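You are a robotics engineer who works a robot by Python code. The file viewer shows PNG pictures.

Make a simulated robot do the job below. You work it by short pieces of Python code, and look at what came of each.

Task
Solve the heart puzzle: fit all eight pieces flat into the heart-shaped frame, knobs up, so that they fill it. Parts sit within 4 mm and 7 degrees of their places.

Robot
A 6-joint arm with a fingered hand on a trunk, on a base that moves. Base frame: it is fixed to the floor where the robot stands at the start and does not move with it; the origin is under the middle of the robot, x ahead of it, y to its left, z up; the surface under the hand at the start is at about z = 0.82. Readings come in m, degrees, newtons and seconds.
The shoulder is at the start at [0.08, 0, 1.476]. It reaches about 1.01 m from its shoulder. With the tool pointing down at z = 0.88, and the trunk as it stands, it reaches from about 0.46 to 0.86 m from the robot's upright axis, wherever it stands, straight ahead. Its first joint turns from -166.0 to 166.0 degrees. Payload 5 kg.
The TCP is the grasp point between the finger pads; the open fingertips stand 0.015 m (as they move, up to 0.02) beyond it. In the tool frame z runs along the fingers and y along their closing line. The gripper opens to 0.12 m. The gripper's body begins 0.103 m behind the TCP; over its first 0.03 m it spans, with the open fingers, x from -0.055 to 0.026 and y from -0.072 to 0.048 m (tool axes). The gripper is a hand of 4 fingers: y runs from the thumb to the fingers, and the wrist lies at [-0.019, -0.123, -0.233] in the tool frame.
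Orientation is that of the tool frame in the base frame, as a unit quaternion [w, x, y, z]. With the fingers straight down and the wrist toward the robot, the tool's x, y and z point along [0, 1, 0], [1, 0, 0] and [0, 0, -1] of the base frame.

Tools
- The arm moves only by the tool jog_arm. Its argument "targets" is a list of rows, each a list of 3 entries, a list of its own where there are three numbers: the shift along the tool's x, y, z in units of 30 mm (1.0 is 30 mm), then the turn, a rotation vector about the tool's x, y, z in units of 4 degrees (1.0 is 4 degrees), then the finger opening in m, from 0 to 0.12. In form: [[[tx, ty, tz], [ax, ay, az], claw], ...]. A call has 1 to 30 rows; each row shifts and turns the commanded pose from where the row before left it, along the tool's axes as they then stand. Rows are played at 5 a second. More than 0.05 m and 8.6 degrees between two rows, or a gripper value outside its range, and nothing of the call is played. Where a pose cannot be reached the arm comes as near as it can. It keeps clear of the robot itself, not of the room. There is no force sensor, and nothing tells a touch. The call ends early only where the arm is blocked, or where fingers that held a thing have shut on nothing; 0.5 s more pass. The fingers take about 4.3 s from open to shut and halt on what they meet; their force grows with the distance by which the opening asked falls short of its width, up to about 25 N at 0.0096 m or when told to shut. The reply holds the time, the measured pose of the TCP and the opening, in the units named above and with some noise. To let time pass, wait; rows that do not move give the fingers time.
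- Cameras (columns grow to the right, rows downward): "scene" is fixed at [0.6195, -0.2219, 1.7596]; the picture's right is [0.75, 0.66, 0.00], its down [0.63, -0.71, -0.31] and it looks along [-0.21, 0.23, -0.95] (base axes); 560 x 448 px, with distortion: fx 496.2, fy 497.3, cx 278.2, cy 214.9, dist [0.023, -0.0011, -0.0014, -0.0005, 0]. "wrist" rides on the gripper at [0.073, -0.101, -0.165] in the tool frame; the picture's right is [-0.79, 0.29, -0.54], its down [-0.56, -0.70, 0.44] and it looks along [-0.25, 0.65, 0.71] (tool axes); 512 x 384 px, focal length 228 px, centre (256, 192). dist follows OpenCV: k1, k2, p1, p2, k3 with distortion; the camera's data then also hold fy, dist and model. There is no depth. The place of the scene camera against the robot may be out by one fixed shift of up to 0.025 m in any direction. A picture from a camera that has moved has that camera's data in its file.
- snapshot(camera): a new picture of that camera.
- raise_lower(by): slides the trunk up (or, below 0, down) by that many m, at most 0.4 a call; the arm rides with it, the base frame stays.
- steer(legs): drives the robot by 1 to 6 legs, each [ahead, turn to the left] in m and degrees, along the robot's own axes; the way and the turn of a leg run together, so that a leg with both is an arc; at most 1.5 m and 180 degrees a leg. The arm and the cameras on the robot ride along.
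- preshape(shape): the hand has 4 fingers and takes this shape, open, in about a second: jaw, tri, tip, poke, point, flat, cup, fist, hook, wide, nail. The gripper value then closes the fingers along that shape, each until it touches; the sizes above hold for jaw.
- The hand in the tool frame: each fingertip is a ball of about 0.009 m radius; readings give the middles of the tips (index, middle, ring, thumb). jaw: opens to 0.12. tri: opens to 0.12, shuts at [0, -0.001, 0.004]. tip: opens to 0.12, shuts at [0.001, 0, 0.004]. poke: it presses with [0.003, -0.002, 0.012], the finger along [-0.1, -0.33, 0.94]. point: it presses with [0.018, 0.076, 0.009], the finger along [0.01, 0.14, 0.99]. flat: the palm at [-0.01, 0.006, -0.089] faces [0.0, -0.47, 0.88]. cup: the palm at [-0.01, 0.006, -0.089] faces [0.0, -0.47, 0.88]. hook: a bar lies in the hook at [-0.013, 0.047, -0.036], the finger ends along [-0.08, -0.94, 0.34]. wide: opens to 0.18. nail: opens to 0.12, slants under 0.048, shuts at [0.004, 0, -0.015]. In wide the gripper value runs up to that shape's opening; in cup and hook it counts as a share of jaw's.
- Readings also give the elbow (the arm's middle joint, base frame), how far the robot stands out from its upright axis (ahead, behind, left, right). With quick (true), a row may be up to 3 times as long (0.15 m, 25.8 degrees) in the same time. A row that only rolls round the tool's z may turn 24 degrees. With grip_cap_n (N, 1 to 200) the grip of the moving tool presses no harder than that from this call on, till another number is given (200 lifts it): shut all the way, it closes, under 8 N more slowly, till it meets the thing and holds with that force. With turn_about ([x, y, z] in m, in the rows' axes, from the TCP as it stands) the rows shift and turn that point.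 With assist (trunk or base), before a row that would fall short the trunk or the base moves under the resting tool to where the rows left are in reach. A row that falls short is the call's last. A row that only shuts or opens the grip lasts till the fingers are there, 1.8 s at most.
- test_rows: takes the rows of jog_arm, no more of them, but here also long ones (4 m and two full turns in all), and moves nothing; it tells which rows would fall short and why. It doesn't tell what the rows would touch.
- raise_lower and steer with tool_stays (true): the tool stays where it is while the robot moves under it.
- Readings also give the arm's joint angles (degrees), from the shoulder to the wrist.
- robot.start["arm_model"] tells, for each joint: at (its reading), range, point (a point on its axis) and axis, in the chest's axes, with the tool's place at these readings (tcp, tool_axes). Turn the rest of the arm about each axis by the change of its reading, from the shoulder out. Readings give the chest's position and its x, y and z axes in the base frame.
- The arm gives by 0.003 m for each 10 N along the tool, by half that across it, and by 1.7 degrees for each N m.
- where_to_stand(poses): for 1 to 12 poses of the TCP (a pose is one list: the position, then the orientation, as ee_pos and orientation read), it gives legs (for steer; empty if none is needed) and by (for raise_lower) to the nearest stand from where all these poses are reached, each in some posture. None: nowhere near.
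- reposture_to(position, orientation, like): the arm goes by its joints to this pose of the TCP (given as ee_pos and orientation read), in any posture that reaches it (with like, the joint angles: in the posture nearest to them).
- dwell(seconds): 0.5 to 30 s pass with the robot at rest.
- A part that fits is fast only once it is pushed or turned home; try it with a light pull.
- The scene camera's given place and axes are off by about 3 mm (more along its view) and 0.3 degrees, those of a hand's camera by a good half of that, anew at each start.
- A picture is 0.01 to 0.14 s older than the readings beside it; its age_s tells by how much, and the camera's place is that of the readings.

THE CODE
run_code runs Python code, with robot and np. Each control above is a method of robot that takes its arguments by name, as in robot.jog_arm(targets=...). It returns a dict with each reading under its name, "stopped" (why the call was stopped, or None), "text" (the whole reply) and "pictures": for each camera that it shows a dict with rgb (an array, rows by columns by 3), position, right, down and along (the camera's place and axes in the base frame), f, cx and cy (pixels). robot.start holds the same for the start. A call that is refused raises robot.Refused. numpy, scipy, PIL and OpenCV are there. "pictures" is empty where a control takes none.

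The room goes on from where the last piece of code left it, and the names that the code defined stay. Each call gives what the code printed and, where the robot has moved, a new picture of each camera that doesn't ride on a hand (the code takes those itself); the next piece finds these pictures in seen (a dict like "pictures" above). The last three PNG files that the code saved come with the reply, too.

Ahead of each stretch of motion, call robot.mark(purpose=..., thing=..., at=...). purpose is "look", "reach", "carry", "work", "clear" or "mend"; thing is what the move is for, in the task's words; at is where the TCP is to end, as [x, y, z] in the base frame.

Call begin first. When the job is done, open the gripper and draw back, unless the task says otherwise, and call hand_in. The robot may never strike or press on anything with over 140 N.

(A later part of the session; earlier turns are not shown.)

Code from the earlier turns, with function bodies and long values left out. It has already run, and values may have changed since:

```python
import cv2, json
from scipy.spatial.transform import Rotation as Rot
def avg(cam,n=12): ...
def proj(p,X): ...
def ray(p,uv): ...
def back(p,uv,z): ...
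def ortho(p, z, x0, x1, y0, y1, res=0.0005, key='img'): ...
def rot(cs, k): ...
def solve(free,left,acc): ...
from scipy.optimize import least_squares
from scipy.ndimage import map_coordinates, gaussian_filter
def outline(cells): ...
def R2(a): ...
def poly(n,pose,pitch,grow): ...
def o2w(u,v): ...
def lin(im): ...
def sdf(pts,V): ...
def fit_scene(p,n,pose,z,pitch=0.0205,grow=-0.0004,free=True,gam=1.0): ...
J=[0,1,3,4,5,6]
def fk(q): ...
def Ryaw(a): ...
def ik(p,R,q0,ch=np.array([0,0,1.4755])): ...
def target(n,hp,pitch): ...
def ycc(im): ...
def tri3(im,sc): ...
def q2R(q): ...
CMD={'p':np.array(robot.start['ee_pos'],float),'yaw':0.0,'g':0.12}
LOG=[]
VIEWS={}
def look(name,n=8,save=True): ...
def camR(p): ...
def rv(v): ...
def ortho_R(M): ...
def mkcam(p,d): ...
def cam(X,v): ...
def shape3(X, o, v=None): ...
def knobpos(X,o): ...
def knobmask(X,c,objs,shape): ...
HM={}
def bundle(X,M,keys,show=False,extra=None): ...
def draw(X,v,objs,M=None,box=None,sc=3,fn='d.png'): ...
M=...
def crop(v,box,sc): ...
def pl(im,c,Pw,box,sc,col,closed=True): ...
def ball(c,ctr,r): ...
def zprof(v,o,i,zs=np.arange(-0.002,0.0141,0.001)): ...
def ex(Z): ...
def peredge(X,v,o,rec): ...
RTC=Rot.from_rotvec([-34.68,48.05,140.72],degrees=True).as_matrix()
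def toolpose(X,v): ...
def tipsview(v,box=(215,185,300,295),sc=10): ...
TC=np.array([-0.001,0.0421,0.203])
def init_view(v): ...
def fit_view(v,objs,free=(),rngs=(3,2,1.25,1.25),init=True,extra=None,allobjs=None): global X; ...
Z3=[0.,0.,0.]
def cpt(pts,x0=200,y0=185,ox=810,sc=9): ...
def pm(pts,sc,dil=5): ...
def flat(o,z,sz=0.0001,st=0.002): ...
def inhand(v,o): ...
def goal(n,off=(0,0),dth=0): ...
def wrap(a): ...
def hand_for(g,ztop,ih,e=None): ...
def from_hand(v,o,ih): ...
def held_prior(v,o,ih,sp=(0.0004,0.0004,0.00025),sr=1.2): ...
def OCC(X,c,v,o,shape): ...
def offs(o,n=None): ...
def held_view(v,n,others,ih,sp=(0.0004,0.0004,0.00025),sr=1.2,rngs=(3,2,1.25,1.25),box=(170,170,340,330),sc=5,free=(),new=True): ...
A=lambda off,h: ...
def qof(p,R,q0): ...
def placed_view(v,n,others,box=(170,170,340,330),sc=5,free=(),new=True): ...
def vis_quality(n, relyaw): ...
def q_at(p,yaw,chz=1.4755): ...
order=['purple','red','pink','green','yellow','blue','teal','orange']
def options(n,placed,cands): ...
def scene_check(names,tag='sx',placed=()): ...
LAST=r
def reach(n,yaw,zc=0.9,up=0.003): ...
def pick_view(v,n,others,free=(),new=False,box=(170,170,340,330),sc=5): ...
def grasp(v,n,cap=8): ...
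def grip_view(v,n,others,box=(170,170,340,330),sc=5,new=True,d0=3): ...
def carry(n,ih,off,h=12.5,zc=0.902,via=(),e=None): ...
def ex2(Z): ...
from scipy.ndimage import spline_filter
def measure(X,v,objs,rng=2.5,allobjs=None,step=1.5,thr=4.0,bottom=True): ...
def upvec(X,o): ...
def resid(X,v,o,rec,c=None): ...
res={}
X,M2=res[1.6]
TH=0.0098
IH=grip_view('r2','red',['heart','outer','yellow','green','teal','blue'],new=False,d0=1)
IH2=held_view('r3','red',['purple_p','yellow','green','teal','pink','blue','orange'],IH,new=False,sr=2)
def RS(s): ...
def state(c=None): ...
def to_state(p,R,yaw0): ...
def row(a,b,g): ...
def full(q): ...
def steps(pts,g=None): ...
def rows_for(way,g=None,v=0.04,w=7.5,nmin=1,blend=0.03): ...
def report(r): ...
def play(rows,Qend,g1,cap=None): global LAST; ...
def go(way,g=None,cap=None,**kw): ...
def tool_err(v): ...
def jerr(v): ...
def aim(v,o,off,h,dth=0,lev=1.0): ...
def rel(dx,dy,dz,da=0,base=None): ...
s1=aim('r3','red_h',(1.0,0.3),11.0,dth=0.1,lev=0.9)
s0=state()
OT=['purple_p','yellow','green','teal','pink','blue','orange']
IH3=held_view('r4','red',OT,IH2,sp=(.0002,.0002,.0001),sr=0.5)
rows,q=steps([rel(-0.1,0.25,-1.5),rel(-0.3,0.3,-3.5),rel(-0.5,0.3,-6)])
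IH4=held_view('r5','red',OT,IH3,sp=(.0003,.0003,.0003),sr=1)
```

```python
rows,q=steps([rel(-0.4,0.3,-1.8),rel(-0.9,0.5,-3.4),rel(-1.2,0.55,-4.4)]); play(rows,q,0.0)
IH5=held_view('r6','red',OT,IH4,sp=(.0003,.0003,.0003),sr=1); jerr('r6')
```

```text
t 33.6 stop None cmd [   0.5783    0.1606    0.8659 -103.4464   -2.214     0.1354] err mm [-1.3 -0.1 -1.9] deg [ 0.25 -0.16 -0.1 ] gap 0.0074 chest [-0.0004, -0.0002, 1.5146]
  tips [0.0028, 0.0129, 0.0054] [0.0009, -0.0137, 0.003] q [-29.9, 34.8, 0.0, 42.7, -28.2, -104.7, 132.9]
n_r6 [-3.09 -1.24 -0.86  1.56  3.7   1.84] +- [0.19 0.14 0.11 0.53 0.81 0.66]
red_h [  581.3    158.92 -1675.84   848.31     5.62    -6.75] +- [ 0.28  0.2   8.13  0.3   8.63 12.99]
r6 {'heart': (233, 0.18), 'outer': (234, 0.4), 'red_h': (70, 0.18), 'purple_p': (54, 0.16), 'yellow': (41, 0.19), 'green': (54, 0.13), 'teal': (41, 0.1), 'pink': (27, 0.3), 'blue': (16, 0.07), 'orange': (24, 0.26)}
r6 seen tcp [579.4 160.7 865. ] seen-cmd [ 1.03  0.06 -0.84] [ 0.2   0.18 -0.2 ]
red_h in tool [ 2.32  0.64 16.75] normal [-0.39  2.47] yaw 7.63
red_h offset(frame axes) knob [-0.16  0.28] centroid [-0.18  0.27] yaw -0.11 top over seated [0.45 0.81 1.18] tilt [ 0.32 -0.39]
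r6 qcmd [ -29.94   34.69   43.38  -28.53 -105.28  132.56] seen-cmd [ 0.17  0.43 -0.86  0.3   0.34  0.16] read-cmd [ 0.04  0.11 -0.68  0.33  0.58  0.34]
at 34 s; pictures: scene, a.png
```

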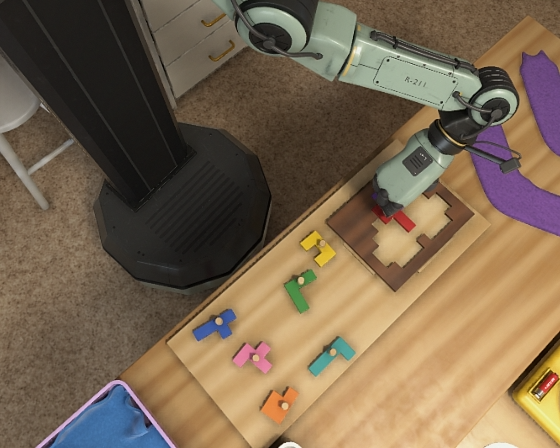

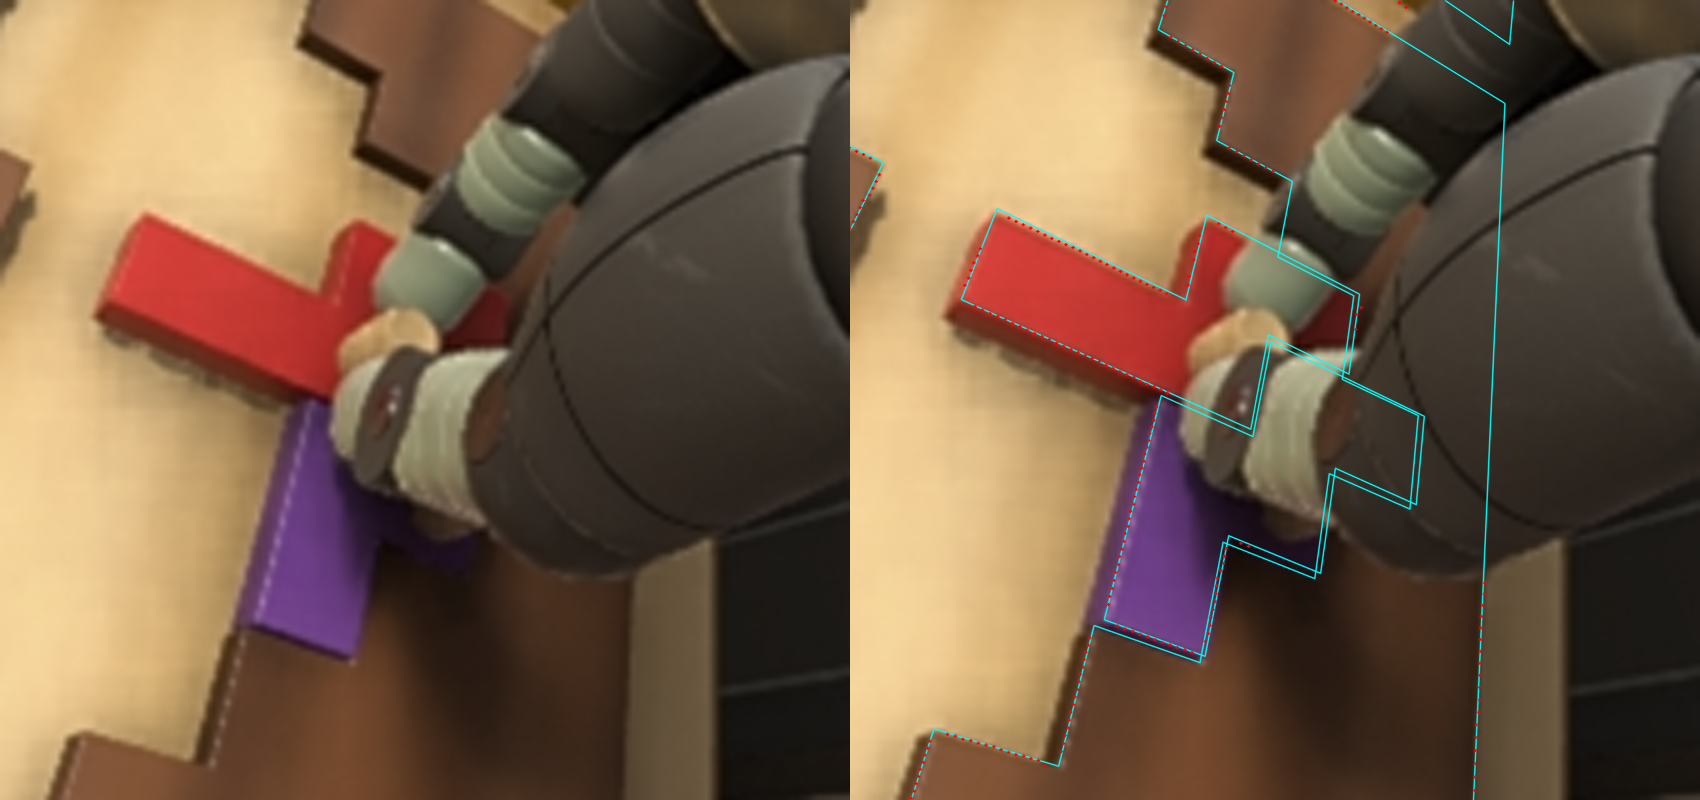

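```python
def release(n,d,g=0.023):
    rows,q=steps([rel(*d)])
    robot.mark(purpose='clear',thing=n+' piece',at=[float(q[0]),float(q[1]),0.9])
    return play(rows+[[Z3,Z3,0.0],[Z3,Z3,g]],q,g)
release('red',(-0.1,-0.15,-0.9))
HOPEN=HM['w2']|pm(cpt([(1115,700),(1125,620),(1175,560),(1250,545),(1450,560),(1450,800),(1180,800)]),3)|pm(cpt([(1240,380),(1260,310),(1400,330),(1380,400),(1300,430)]),3)
placed_view('r7','red',OT,free=['purple_p'])
scene_check(order[2:])
```

```text
t 35.4 stop None cmd [   0.5782    0.1605    0.865  -103.4464   -2.214     0.1354] err mm [-1.7  0.1 -1.7] deg [ 0.25 -0.16 -0.1 ] gap 0.0259 chest [-0.0004, -0.0002, 1.5146]
  tips [0.0013, 0.0207, 0.005] [-0.0005, -0.0246, 0.0032] q [-29.9, 34.7, 0.0, 42.7, -28.1, -104.6, 133.0]
n_r7 [-3.27 -0.44 -0.32  2.16  1.87  1.01] +- [0.19 0.14 0.1  0.53 0.81 0.65]
red_p [ 581.3   158.54 4611.77  847.5    -0.03    0.02] +- [0.36 0.28 4.32 0.45 1.97 2.  ]
purple_p [ 563.51  180.87 -105.76  847.49    0.19    0.01] +- [0.15 0.18 6.79 0.1  1.97 1.99]
r7 {'heart': (237, 0.18), 'outer': (223, 0.35), 'red_p': (81, 0.21), 'purple_p': (50, 0.15), 'yellow': (39, 0.29), 'green': (54, 0.21), 'teal': (41, 0.05), 'pink': (26, 0.27), 'blue': (16, 0.1), 'orange': (26, 0.28)}
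r7 seen tcp [579.  160.4 864.1] seen-cmd [ 0.77 -0.04 -0.87] [ 0.23  0.16 -0.18]
red_p offset(frame axes) knob [-0.19 -0.15] centroid [-0.16 -0.13] yaw 0.15 top over seated [0.   0.   0.01] tilt [-0.  0.]
purple_p offset(frame axes) knob [-0.18  0.22] centroid [-0.19  0.21] yaw -0.15 top over seated [-0.01 -0.01 -0.  ] tilt [0.01 0.  ]
cells still in place (of 4): {'pink': 4, 'green': 4, 'yellow': 4, 'blue': 4, 'teal': 4, 'orange': 4}
at 35 s; pictures: scene, a.png
```

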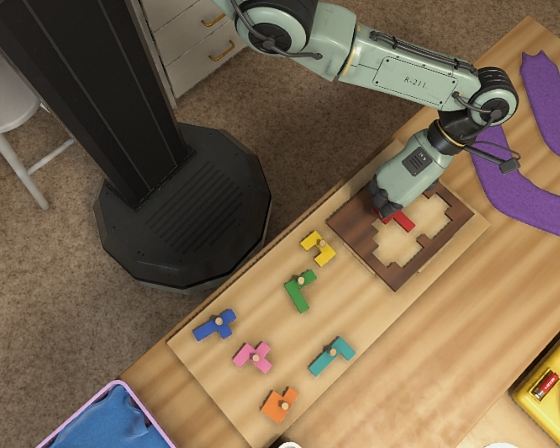

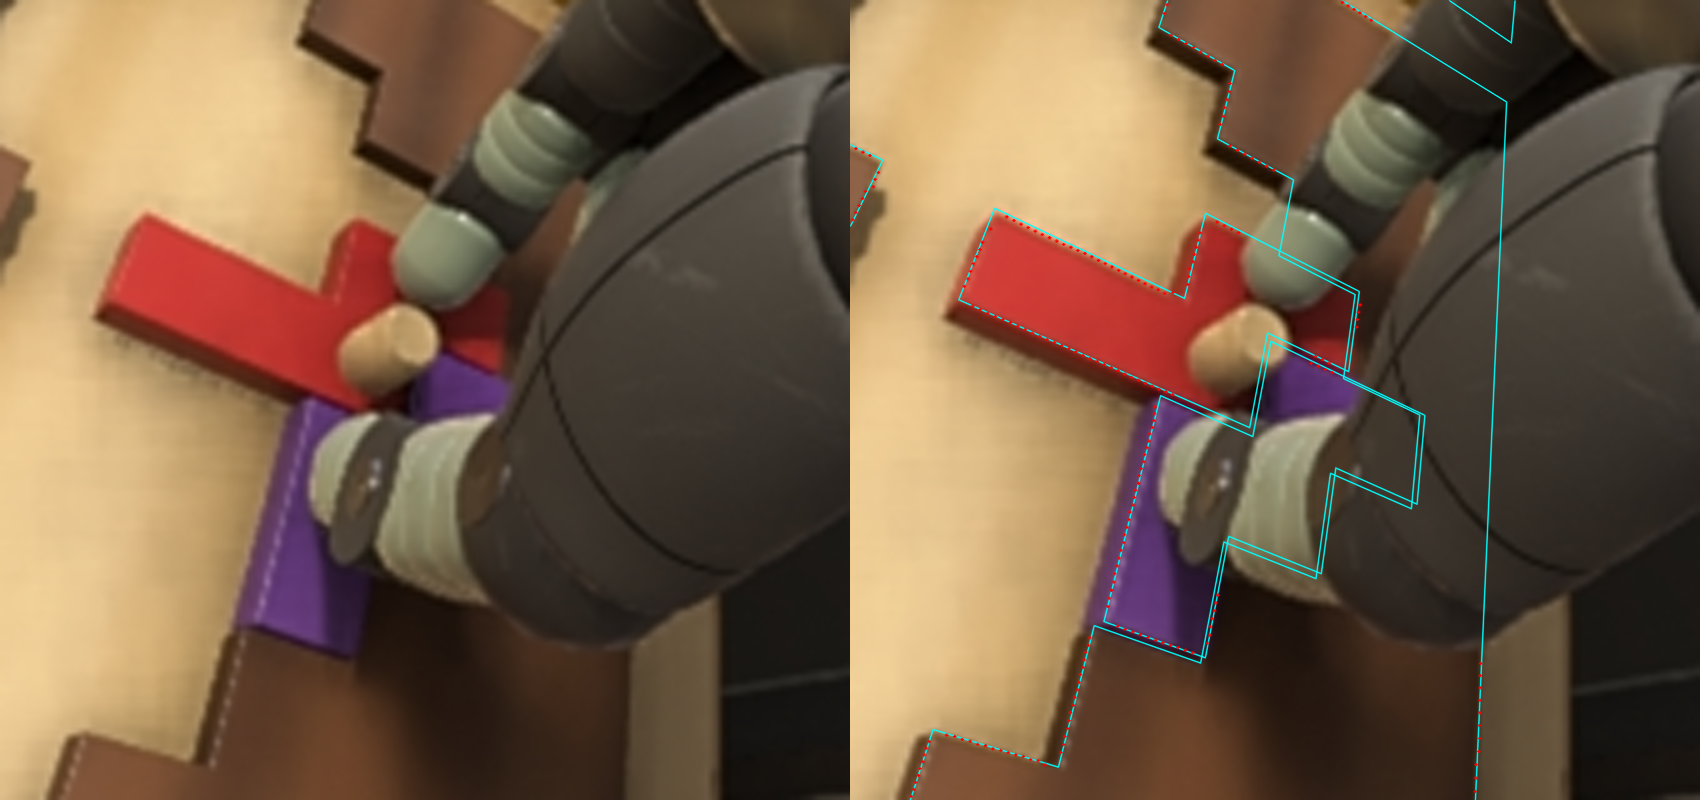

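```python
GP=np.array([0.0016,0.0013,0.0046]); TILT=(-2.3,0.0)
def eguess(xy): return np.array([-0.0003+0.006*(xy[1]-0.0),0.0003,-0.0009])
def reach(n,yaw,zc=0.9,up=0.003,tilt=TILT,via=(),g=None):
    k=knobpos(X,n); t=k+[0,0,0.012]-RS([0,0,0,yaw,*tilt])@GP-eguess(k); s=state(); s[2]=zc+0.003
    robot.mark(purpose='reach',thing=n+' piece',at=[float(x) for x in t])
    way=[s] if CMD['p'][2]<zc-0.005 else []
    return go(way+list(via)+[(t[0],t[1],zc-0.003,yaw,*tilt),(t[0],t[1],t[2]+up,yaw,*tilt)],g=g,v=0.03,blend=0.014)
def grasp(v,n,cap=8):
    p,R=toolpose(X,v); d=knobpos(X,n)+[0,0,0.012]-(p+R@GP); print('corr',np.round(d*1000,2)); assert np.abs(d[:2]).max()<0.004
    rows,Q,_=rows_for([(*(CMD['p']+d),CMD['yaw'])],v=0.01)
    return play(rows+[[Z3,Z3,0.0]],Q[-1],0.0,cap)
def carry(n,ih,off,h=13.5,zc=0.902,via=()):
    g=goal(n,off); R=rv([0,0,g[2]])@ih[1].T; p=np.array([g[0],g[1],X['zi'][0]+h/1000])-R@ih[0]-eguess(g)
    s=to_state(p,R,np.degrees(np.arctan2(R[1,1],R[0,1]))); a=state(); a[2]=zc; b=s.copy(); b[2]=zc; print(np.round(s,4))
    robot.mark(purpose='carry',thing=n+' piece',at=[float(p[0]),float(p[1]),float(p[2]-h/1000)])
    return go([a,*via,b,s],v=0.028,blend=0.012)
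def init_view(v):
    p=VIEWS[v]; R=q2R(p['read']['orientation'])
    tp=0.6*(p['cmd']['p']+eguess(p['cmd']['p']))+0.4*(np.array(p['read']['ee_pos'])+[0.0008,0.0,0.0011])
    Rc=R@RTC; pos=tp-Rc@TC; Rg=ortho_R(camR(p))
    X['n_'+v]=np.r_[Rg.T@(pos-p['position']),Rot.from_matrix(Rg.T@Rc).as_rotvec()]-X['mount']
reach('pink',-66)
look('f1')
pick_view('f1','pink',['teal','orange','green'])
VIEWS['s2']=avg('scene',4)
```

```text
t 39.6 stop None cmd [  0.5669  -0.2162   0.8629 -66.      -2.3      0.    ] err mm [-1.4  0.2 -2.4] deg [ 0.29  0.07 -0.46] gap 0.0217 chest [-0.0004, -0.0004, 1.5146]
  tips [0.0013, 0.0207, 0.005] [0.0002, -0.0217, 0.0044] q [14.1, 6.8, 0.0, 85.1, -32.2, -68.8, 57.9]
n_f1 [-1.48 -0.11 -0.53  3.63  4.38 -1.12] +- [0.53 0.91 0.25 3.47 2.34 3.09]
pink [ 567.18 -216.35   31.36] +- [0.42 0.22 6.49]
f1 {'pink': (62, 0.25), 'teal': (212, 0.58), 'orange': (79, 0.16), 'green': (26, 0.52)}
pink changed by [-0.18  0.23 -0.06]
f1 seen tcp [ 566.6 -215.9  861.6] seen-cmd [-0.25  0.3  -1.26] [ 0.05  0.06 -0.16]
knob base in tool [ 0.31 -0.1  19.2 ]
f1 qcmd [ 13.96   6.82  85.59 -32.32 -69.11  57.48] seen-cmd [-0.05  0.05 -0.24 -0.07 -0.01  0.26] read-cmd [ 0.14 -0.02 -0.49  0.12  0.31  0.42]
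at 40 s; pictures: scene, w.png, a.png
```

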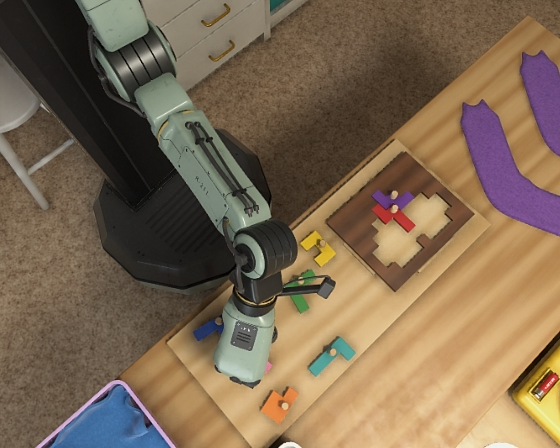

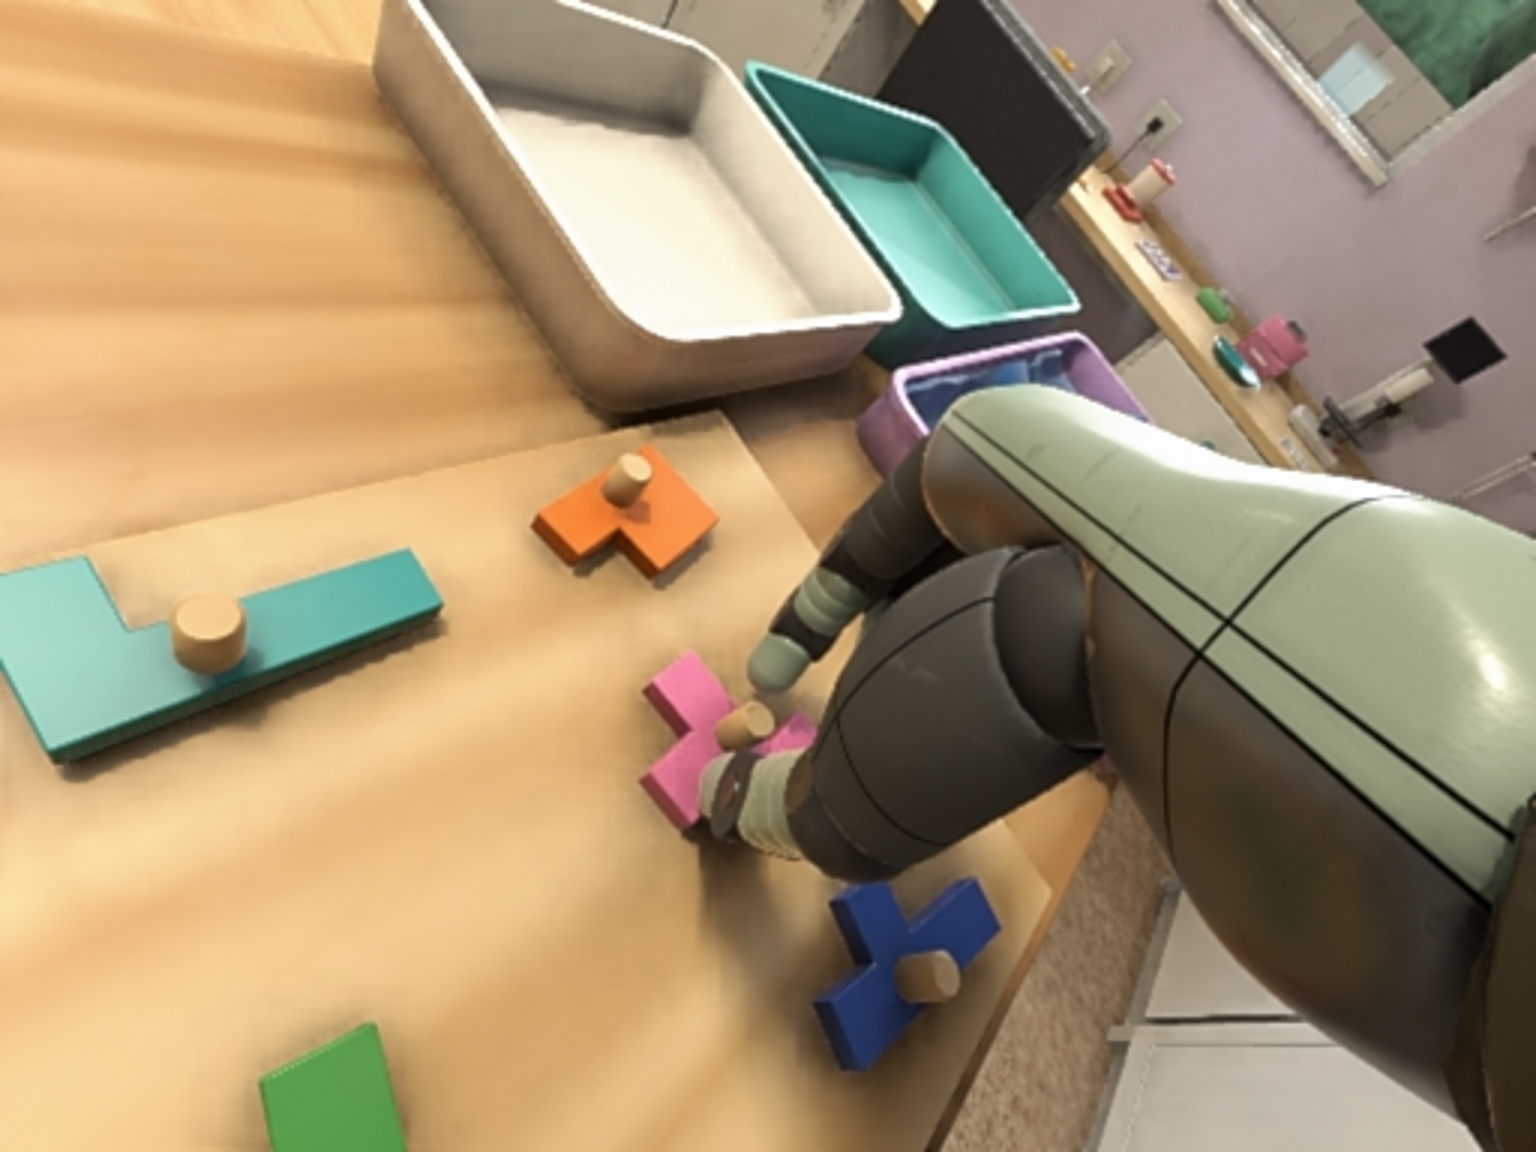

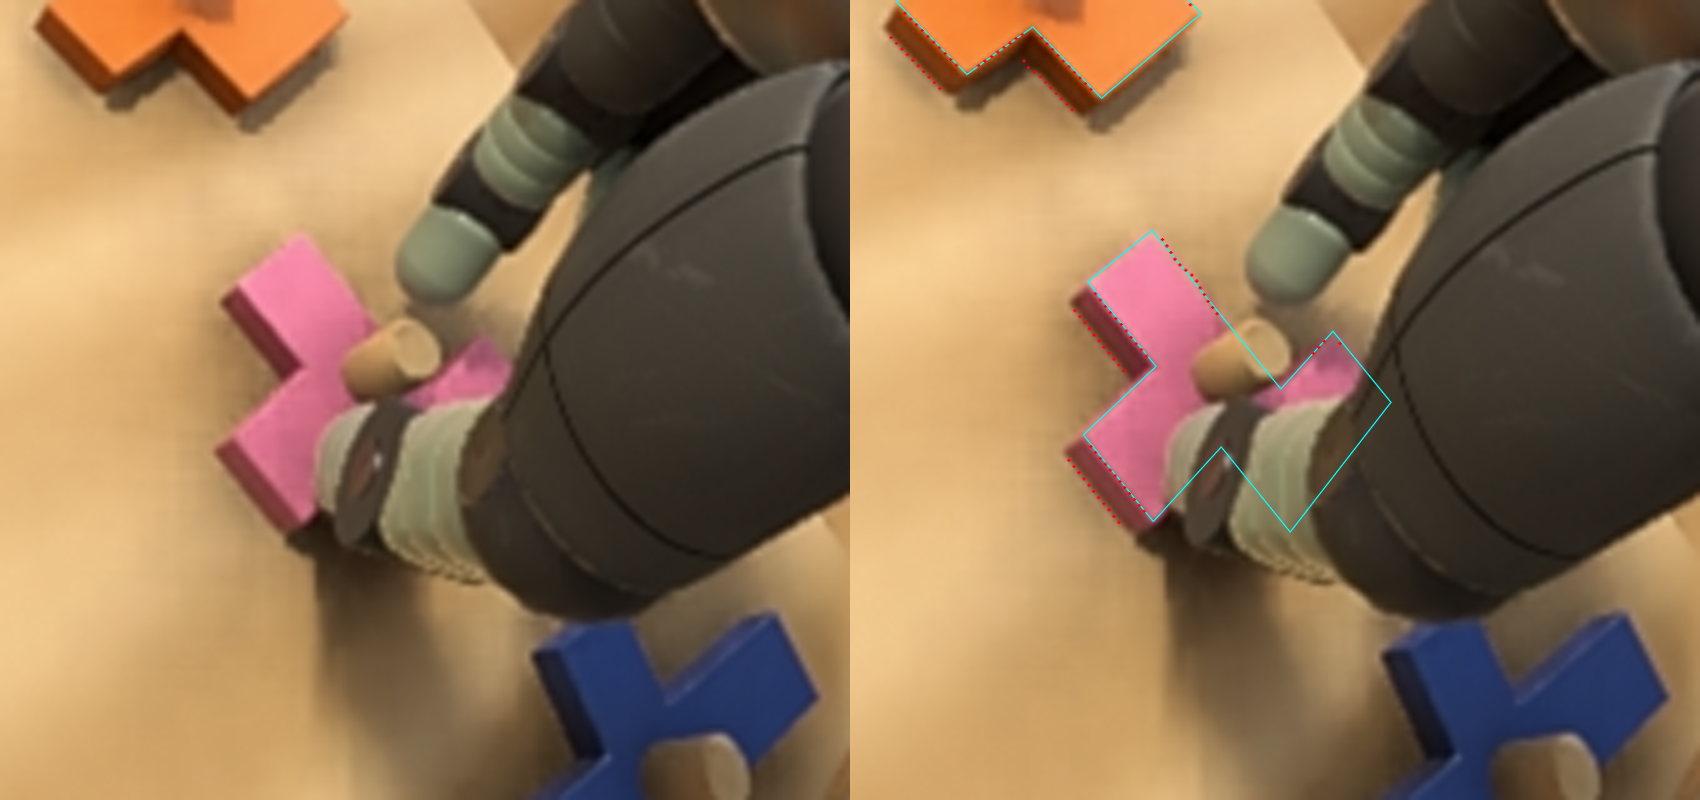

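```python
measure_l=measure
def measure(X,v,objs,rng=2.5,allobjs=None,**kw):
    out=measure_l(X,v,objs,rng,allobjs,**kw); p=VIEWS[v]; c=cam(X,v)
    if 'Cs' not in p: y=ycc(p['img']).astype(float); p['Cs']=[spline_filter(y[...,i]) for i in (1,2)]
    sh=p['Y'].shape; m=knobmask(X,c,allobjs or objs,sh)|HM.get(v,np.uint8(0)); m=cv2.dilate(m,np.ones((3,3),np.uint8)); ts=np.arange(-rng-1.5,rng+1.51,0.125)
    for o in objs:
        if o in('heart','outer'): continue
        old=out.get(o,np.zeros((0,9))); V=shape3(X,o); B=np.roll(V,-1,0); mo=m|OCC(X,c,v,o,sh); dn=-upvec(X,o)*X['th'][0]; keep=np.ones(len(old),bool); rec=[]
        for i,(a,b) in enumerate(zip(V,B)):
            if min((a-c['position'])@c['along'],(b-c['position'])@c['along'])<0.03: continue
            sel=old[:,0]==i
            if sel.sum()>=3 and abs(np.median(old[sel,8]))>16: continue
            L=np.linalg.norm(proj(c,a)-proj(c,b))
            if L<7: continue
            k=max(1,int(min(L-6,150)/1.5)); s=(3+(np.arange(k)+.5)/k*(L-6))/L
            Pw=a+s[:,None]*(b-a); uv=proj(c,Pw); tg=proj(c,Pw+(b-a)*1e-3)-uv; tg/=np.linalg.norm(tg,axis=1)[:,None]
            nw=np.cross(b-a,[0,0,1]); nw/=np.linalg.norm(nw); nn=np.c_[tg[:,1],-tg[:,0]]; nn*=np.sign(((proj(c,Pw+nw*1e-4)-uv)*nn).sum(1))[:,None]
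            side=((proj(c,Pw+dn)-uv)*nn).sum(1)
            ok=(uv[:,0]>6)&(uv[:,0]<sh[1]-7)&(uv[:,1]>6)&(uv[:,1]<sh[0]-7)&(side<(0.4 if not o.endswith('_p') else 0.4))
            ok[ok]=mo[np.round(uv[ok,1]).astype(int),np.round(uv[ok,0]).astype(int)]==0; n0=len(rec)
            for j in np.where(ok)[0]:
                G=uv[j]+ts[:,None,None]*nn[j]+np.array([-1,0,1.])[None,:,None]*tg[j]
                pr=np.stack([map_coordinates(C_,[G[...,1],G[...,0]],order=3,prefilter=False,mode='mirror').mean(1) for C_ in p['Cs']],1)
                d=pr[-1]-pr[0]; dl=np.linalg.norm(d)
                if dl<14: continue
                f=pr@d/dl; g=f[16:]-f[:-16]; q=np.argmax(g)
                if q in(0,len(g)-1): continue
                t=ts[8:-8][q]+0.0625*(g[q-1]-g[q+1])/(g[q-1]-2*g[q]+g[q+1])
                rec.append([i,s[j],*(uv[j]+t*nn[j]),*nn[j],0.5*min(1,np.sqrt(15/k)),side[j],0])
            if len(rec)-n0>=2: keep&=~sel
        r=np.vstack([old[keep]]+([np.array(rec)] if rec else []))
        if len(r): out[o]=r
    return out
pick_view('f1','pink',['teal','orange','green','blue']); peredge(X,'f1','pink',M['f1']['pink']); peredge(X,'f1','teal',M['f1']['teal']); peredge(X,'f1','orange',M['f1']['orange'])
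```

```text
n_f1 [-0.22 -0.4  -0.25  2.61 -1.21 -1.49] +- [0.45 0.28 0.13 1.27 1.84 0.73]
pink [ 567.17 -216.54   34.  ] +- [0.24 0.11 6.16]
f1 {'pink': (68, 0.12), 'teal': (219, 0.58), 'orange': (76, 0.16), 'green': (27, 0.08), 'blue': (123, 0.24)}
pink changed by [-0.01 -0.2   0.15]
f1 seen tcp [ 566.6 -216.1  861.6] seen-cmd [-0.27  0.02 -1.3 ] [ 0.34 -0.02 -0.03]
knob base in tool [ 0.29 -0.08 19.15]
f1 qcmd [ 13.96   6.82  85.59 -32.32 -69.11  57.48] seen-cmd [ 0.17  0.01 -0.13  0.37  0.11 -0.09] read-cmd [ 0.14 -0.02 -0.49  0.12  0.31  0.42]
   pink 0 1 side -6.1 grad 6 res 0.06 sd 0.00
   pink 1 3 side 1.9 grad -20 res 0.04 sd 0.05
   pink 2 12 side -6.0 grad 0 res -0.25 sd 0.04
   pink 3 7 side -0.2 grad 0 res -0.01 sd 0.02
   pink 4 11 side 5.8 grad -65 res -0.05 sd 0.06
   pink 6 12 side 5.6 grad -40 res -0.02 sd 0.06
   pink 104 11 side 5.5 grad 43 res 0.09 sd 0.03
   pink 106 11 side 5.2 grad 45 res 0.06 sd 0.04
   teal 0 12 side -4.9 grad 35 res -0.04 sd 0.06
   teal 1 45 side -5.4 grad 30 res -0.02 sd 0.12
   teal 2 16 side -1.7 grad 30 res 0.01 sd 0.07
   teal 3 14 side -7.6 grad 0 res 0.02 sd 0.04
   teal 4 11 side -0.4 grad 0 res -1.03 sd 0.03
   teal 5 91 side 4.6 grad -57 res 0.03 sd 0.12
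   teal 105 30 side 3.9 grad 13 res -1.37 sd 0.68
   orange 0 18 side -6.1 grad 13 res -0.01 sd 0.20
   orange 1 10 side -2.8 grad 0 res -0.22 sd 0.02
   orange 2 10 side 6.0 grad -61 res -0.02 sd 0.06
   orange 3 8 side 1.8 grad -59 res 0.06 sd 0.03
   orange 4 10 side 6.1 grad -70 res -0.10 sd 0.03
   orange 102 10 side 5.6 grad 55 res 0.14 sd 0.02
   orange 104 10 side 5.7 grad 44 res 0.04 sd 0.15
at 40 s; pictures: a.png
```

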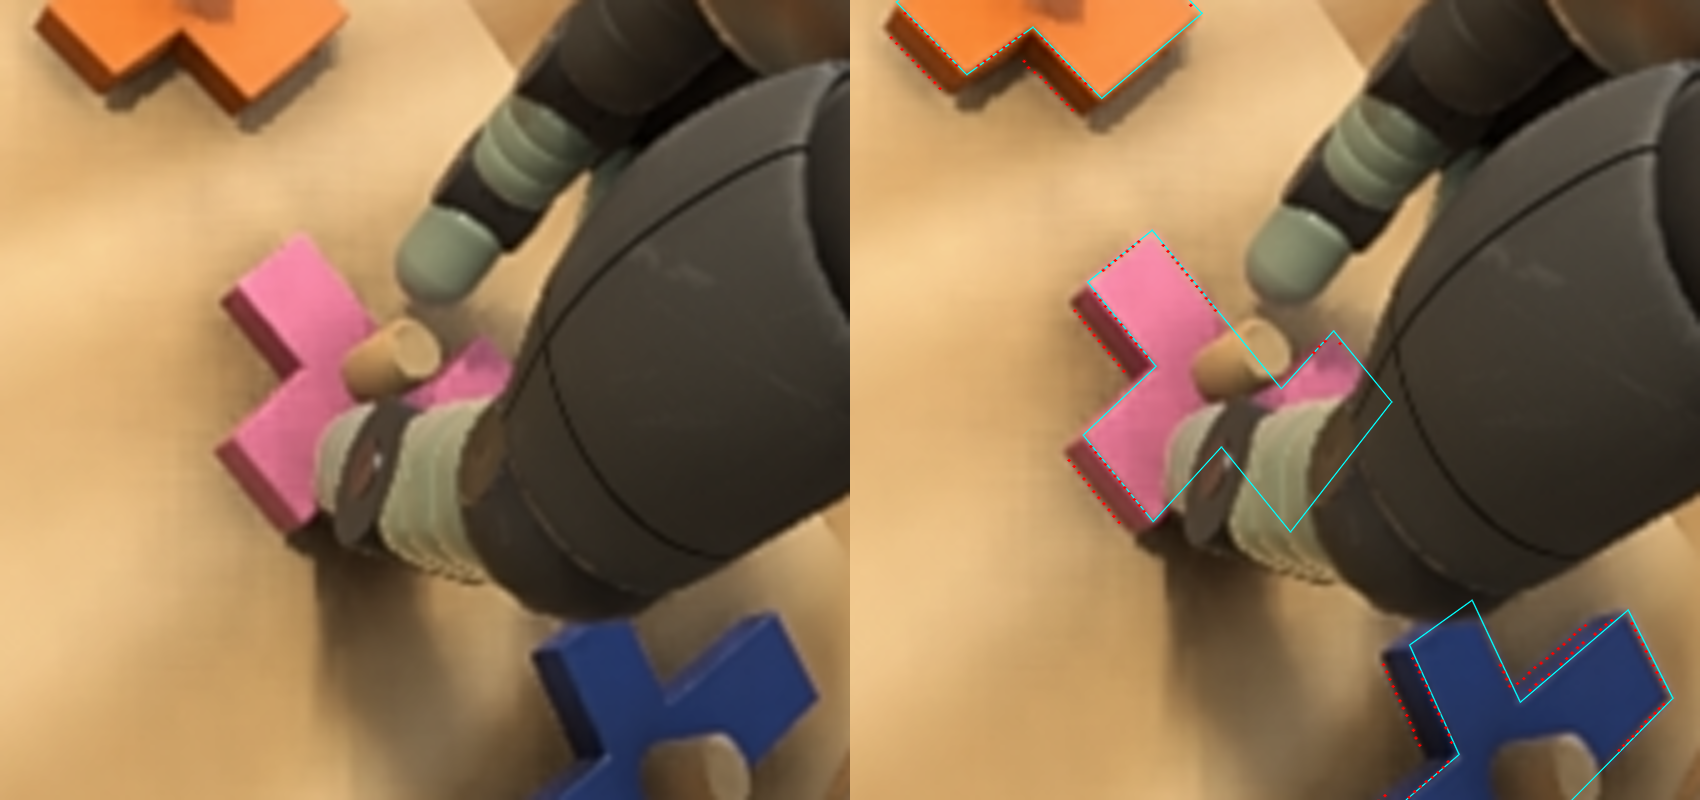

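```python
grasp('f1','pink')
IH=grip_view('f2','pink',['teal','orange','green','blue'],d0=1)
```

```text
corr [-1.52  0.28 -2.59]
t 41.3 stop None cmd [  0.5654  -0.2159   0.8603 -66.      -2.3      0.    ] err mm [-1.5 -0.9 -3. ] deg [ 0.32 -0.04 -0.34] gap 0.0037 chest [-0.0005, -0.0003, 1.5146]
  tips [0.0013, 0.0122, 0.0068] [0.001, -0.0143, 0.0036] q [14.2, 6.5, 0.0, 85.1, -32.2, -68.4, 58.1]
n_f2 [-0.54 -0.93 -1.19  0.98 -2.12 -3.16] +- [0.47 0.3  0.15 1.4  1.96 0.73]
pink_g [ 566.73 -215.48   63.4   842.44   -0.3    -0.11] +- [0.22 0.12 6.05 0.1  1.93 2.  ]
f2 {'pink_g': (72, 0.14), 'teal': (214, 0.59), 'orange': (75, 0.12), 'green': (43, 0.09), 'blue': (136, 0.28)}
moved on closing [-0.44  1.06  1.68]
f2 seen tcp [ 564.6 -216.2  859.5] seen-cmd [-0.78 -0.27 -0.74] [ 0.35 -0.1  -0.05]
f2 qcmd [ 13.97   6.63  85.4  -32.39 -68.78  57.69] seen-cmd [ 0.24 -0.09  0.09  0.42  0.12 -0.16] read-cmd [ 0.23 -0.13 -0.3   0.19  0.38  0.41]
pink_g in tool [ 2.15 -0.36 17.11] normal [0.23 2.  ] yaw 69.7
at 41 s; pictures: scene, a.png
```

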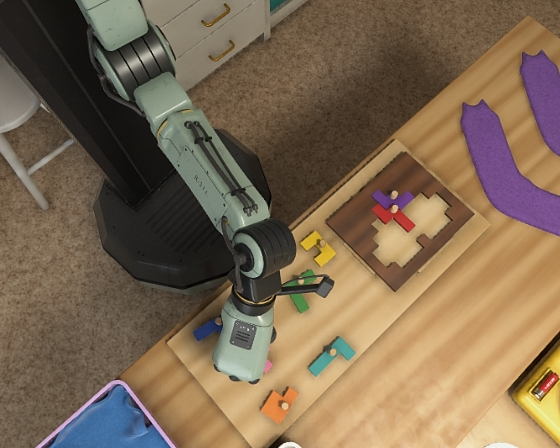

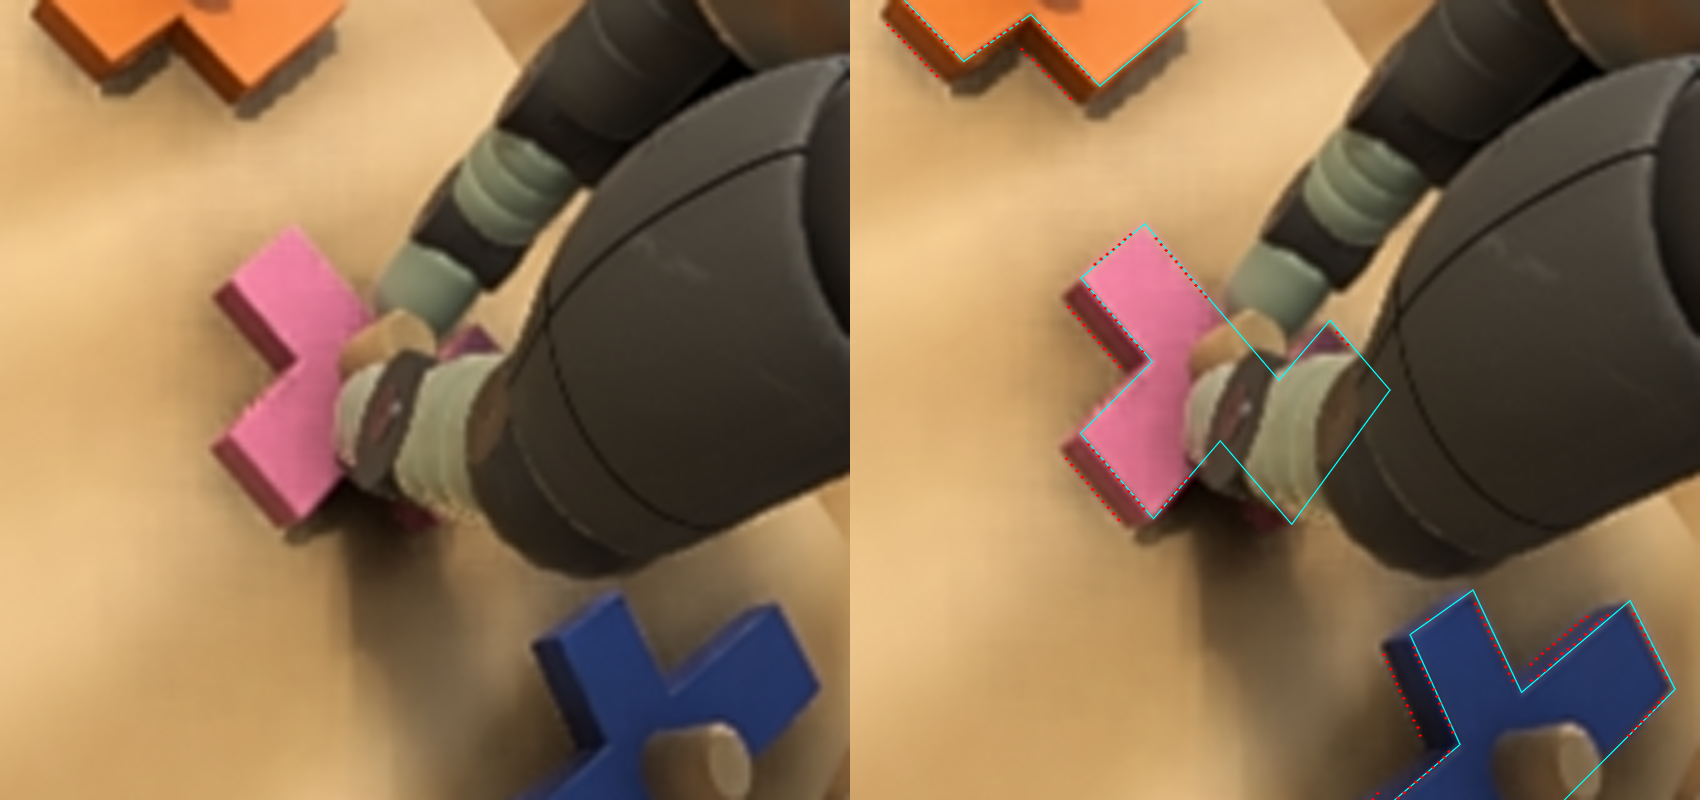

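```python
carry('pink',IH,(1.2,0.2),h=12.5)
look('f3')
OT=['purple_p','red_p','yellow','green']
IH2=held_view('f3','pink',OT,IH,new=False,sr=1.5); peredge(X,'f3','pink_h',M['f3']['pink_h'])
```

```text
[ 0.5984  0.1144  0.878  14.406  -2.0054  0.2334]
t 45.2 stop None cmd [ 0.5984  0.1144  0.878  14.406  -2.0054  0.2334] err mm [-0.9 -0.3 -2.9] deg [ 0.16  0.04 -0.02] gap 0.0028 chest [-0.0004, -0.0004, 1.5146]
  tips [0.0013, 0.0122, 0.0068] [0.001, -0.0143, 0.0036] q [-8.9, 2.7, 0.0, 92.7, 4.5, -56.6, -6.5]
n_f3 [-0.63 -0.66 -0.79 -1.06  3.09  1.03] +- [0.44 0.36 0.09 1.24 1.7  0.8 ]
pink_h [ 596.34  116.86 1478.54  860.44   -3.29    1.66] +- [ 0.21  0.24  9.29  0.25 15.49  8.83]
f3 {'heart': (125, 0.24), 'outer': (300, 0.16), 'pink_h': (57, 0.2), 'purple_p': (130, 0.61), 'red_p': (82, 0.35), 'yellow': (52, 0.13)}
f3 seen tcp [597.  114.8 877.6] seen-cmd [-1.44  0.36 -0.41] [ 0.08  0.05 -0.02]
pink_h in tool [ 2.1  -0.68 17.15] normal [0.48 2.11] yaw 70.35
pink_h offset(frame axes) knob [-0.94 -0.1 ] centroid [-0.9 -0.1] yaw 0.63 top over seated [12.82 12.94 13.05] tilt [-0.19  0.1 ]
   pink_h 0 3 side -6.1 grad -7 res 0.04 sd 0.22
   pink_h 1 2 side 2.1 grad -50 res 0.11 sd 0.07
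   pink_h 2 13 side -6.0 grad 61 res -0.08 sd 0.15
   pink_h 3 3 side -0.0 grad 0 res -0.71 sd 0.03
   pink_h 4 11 side 5.9 grad -28 res -0.07 sd 0.16
   pink_h 6 12 side 5.6 grad -20 res 0.00 sd 0.09
   pink_h 7 6 side -2.4 grad -28 res -0.02 sd 0.04
   pink_h 104 5 side 5.5 grad 12 res -0.04 sd 0.07
   pink_h 108 2 side 5.5 grad 10 res -0.18 sd 0.04
at 45 s; pictures: scene, w.png, a.png
```

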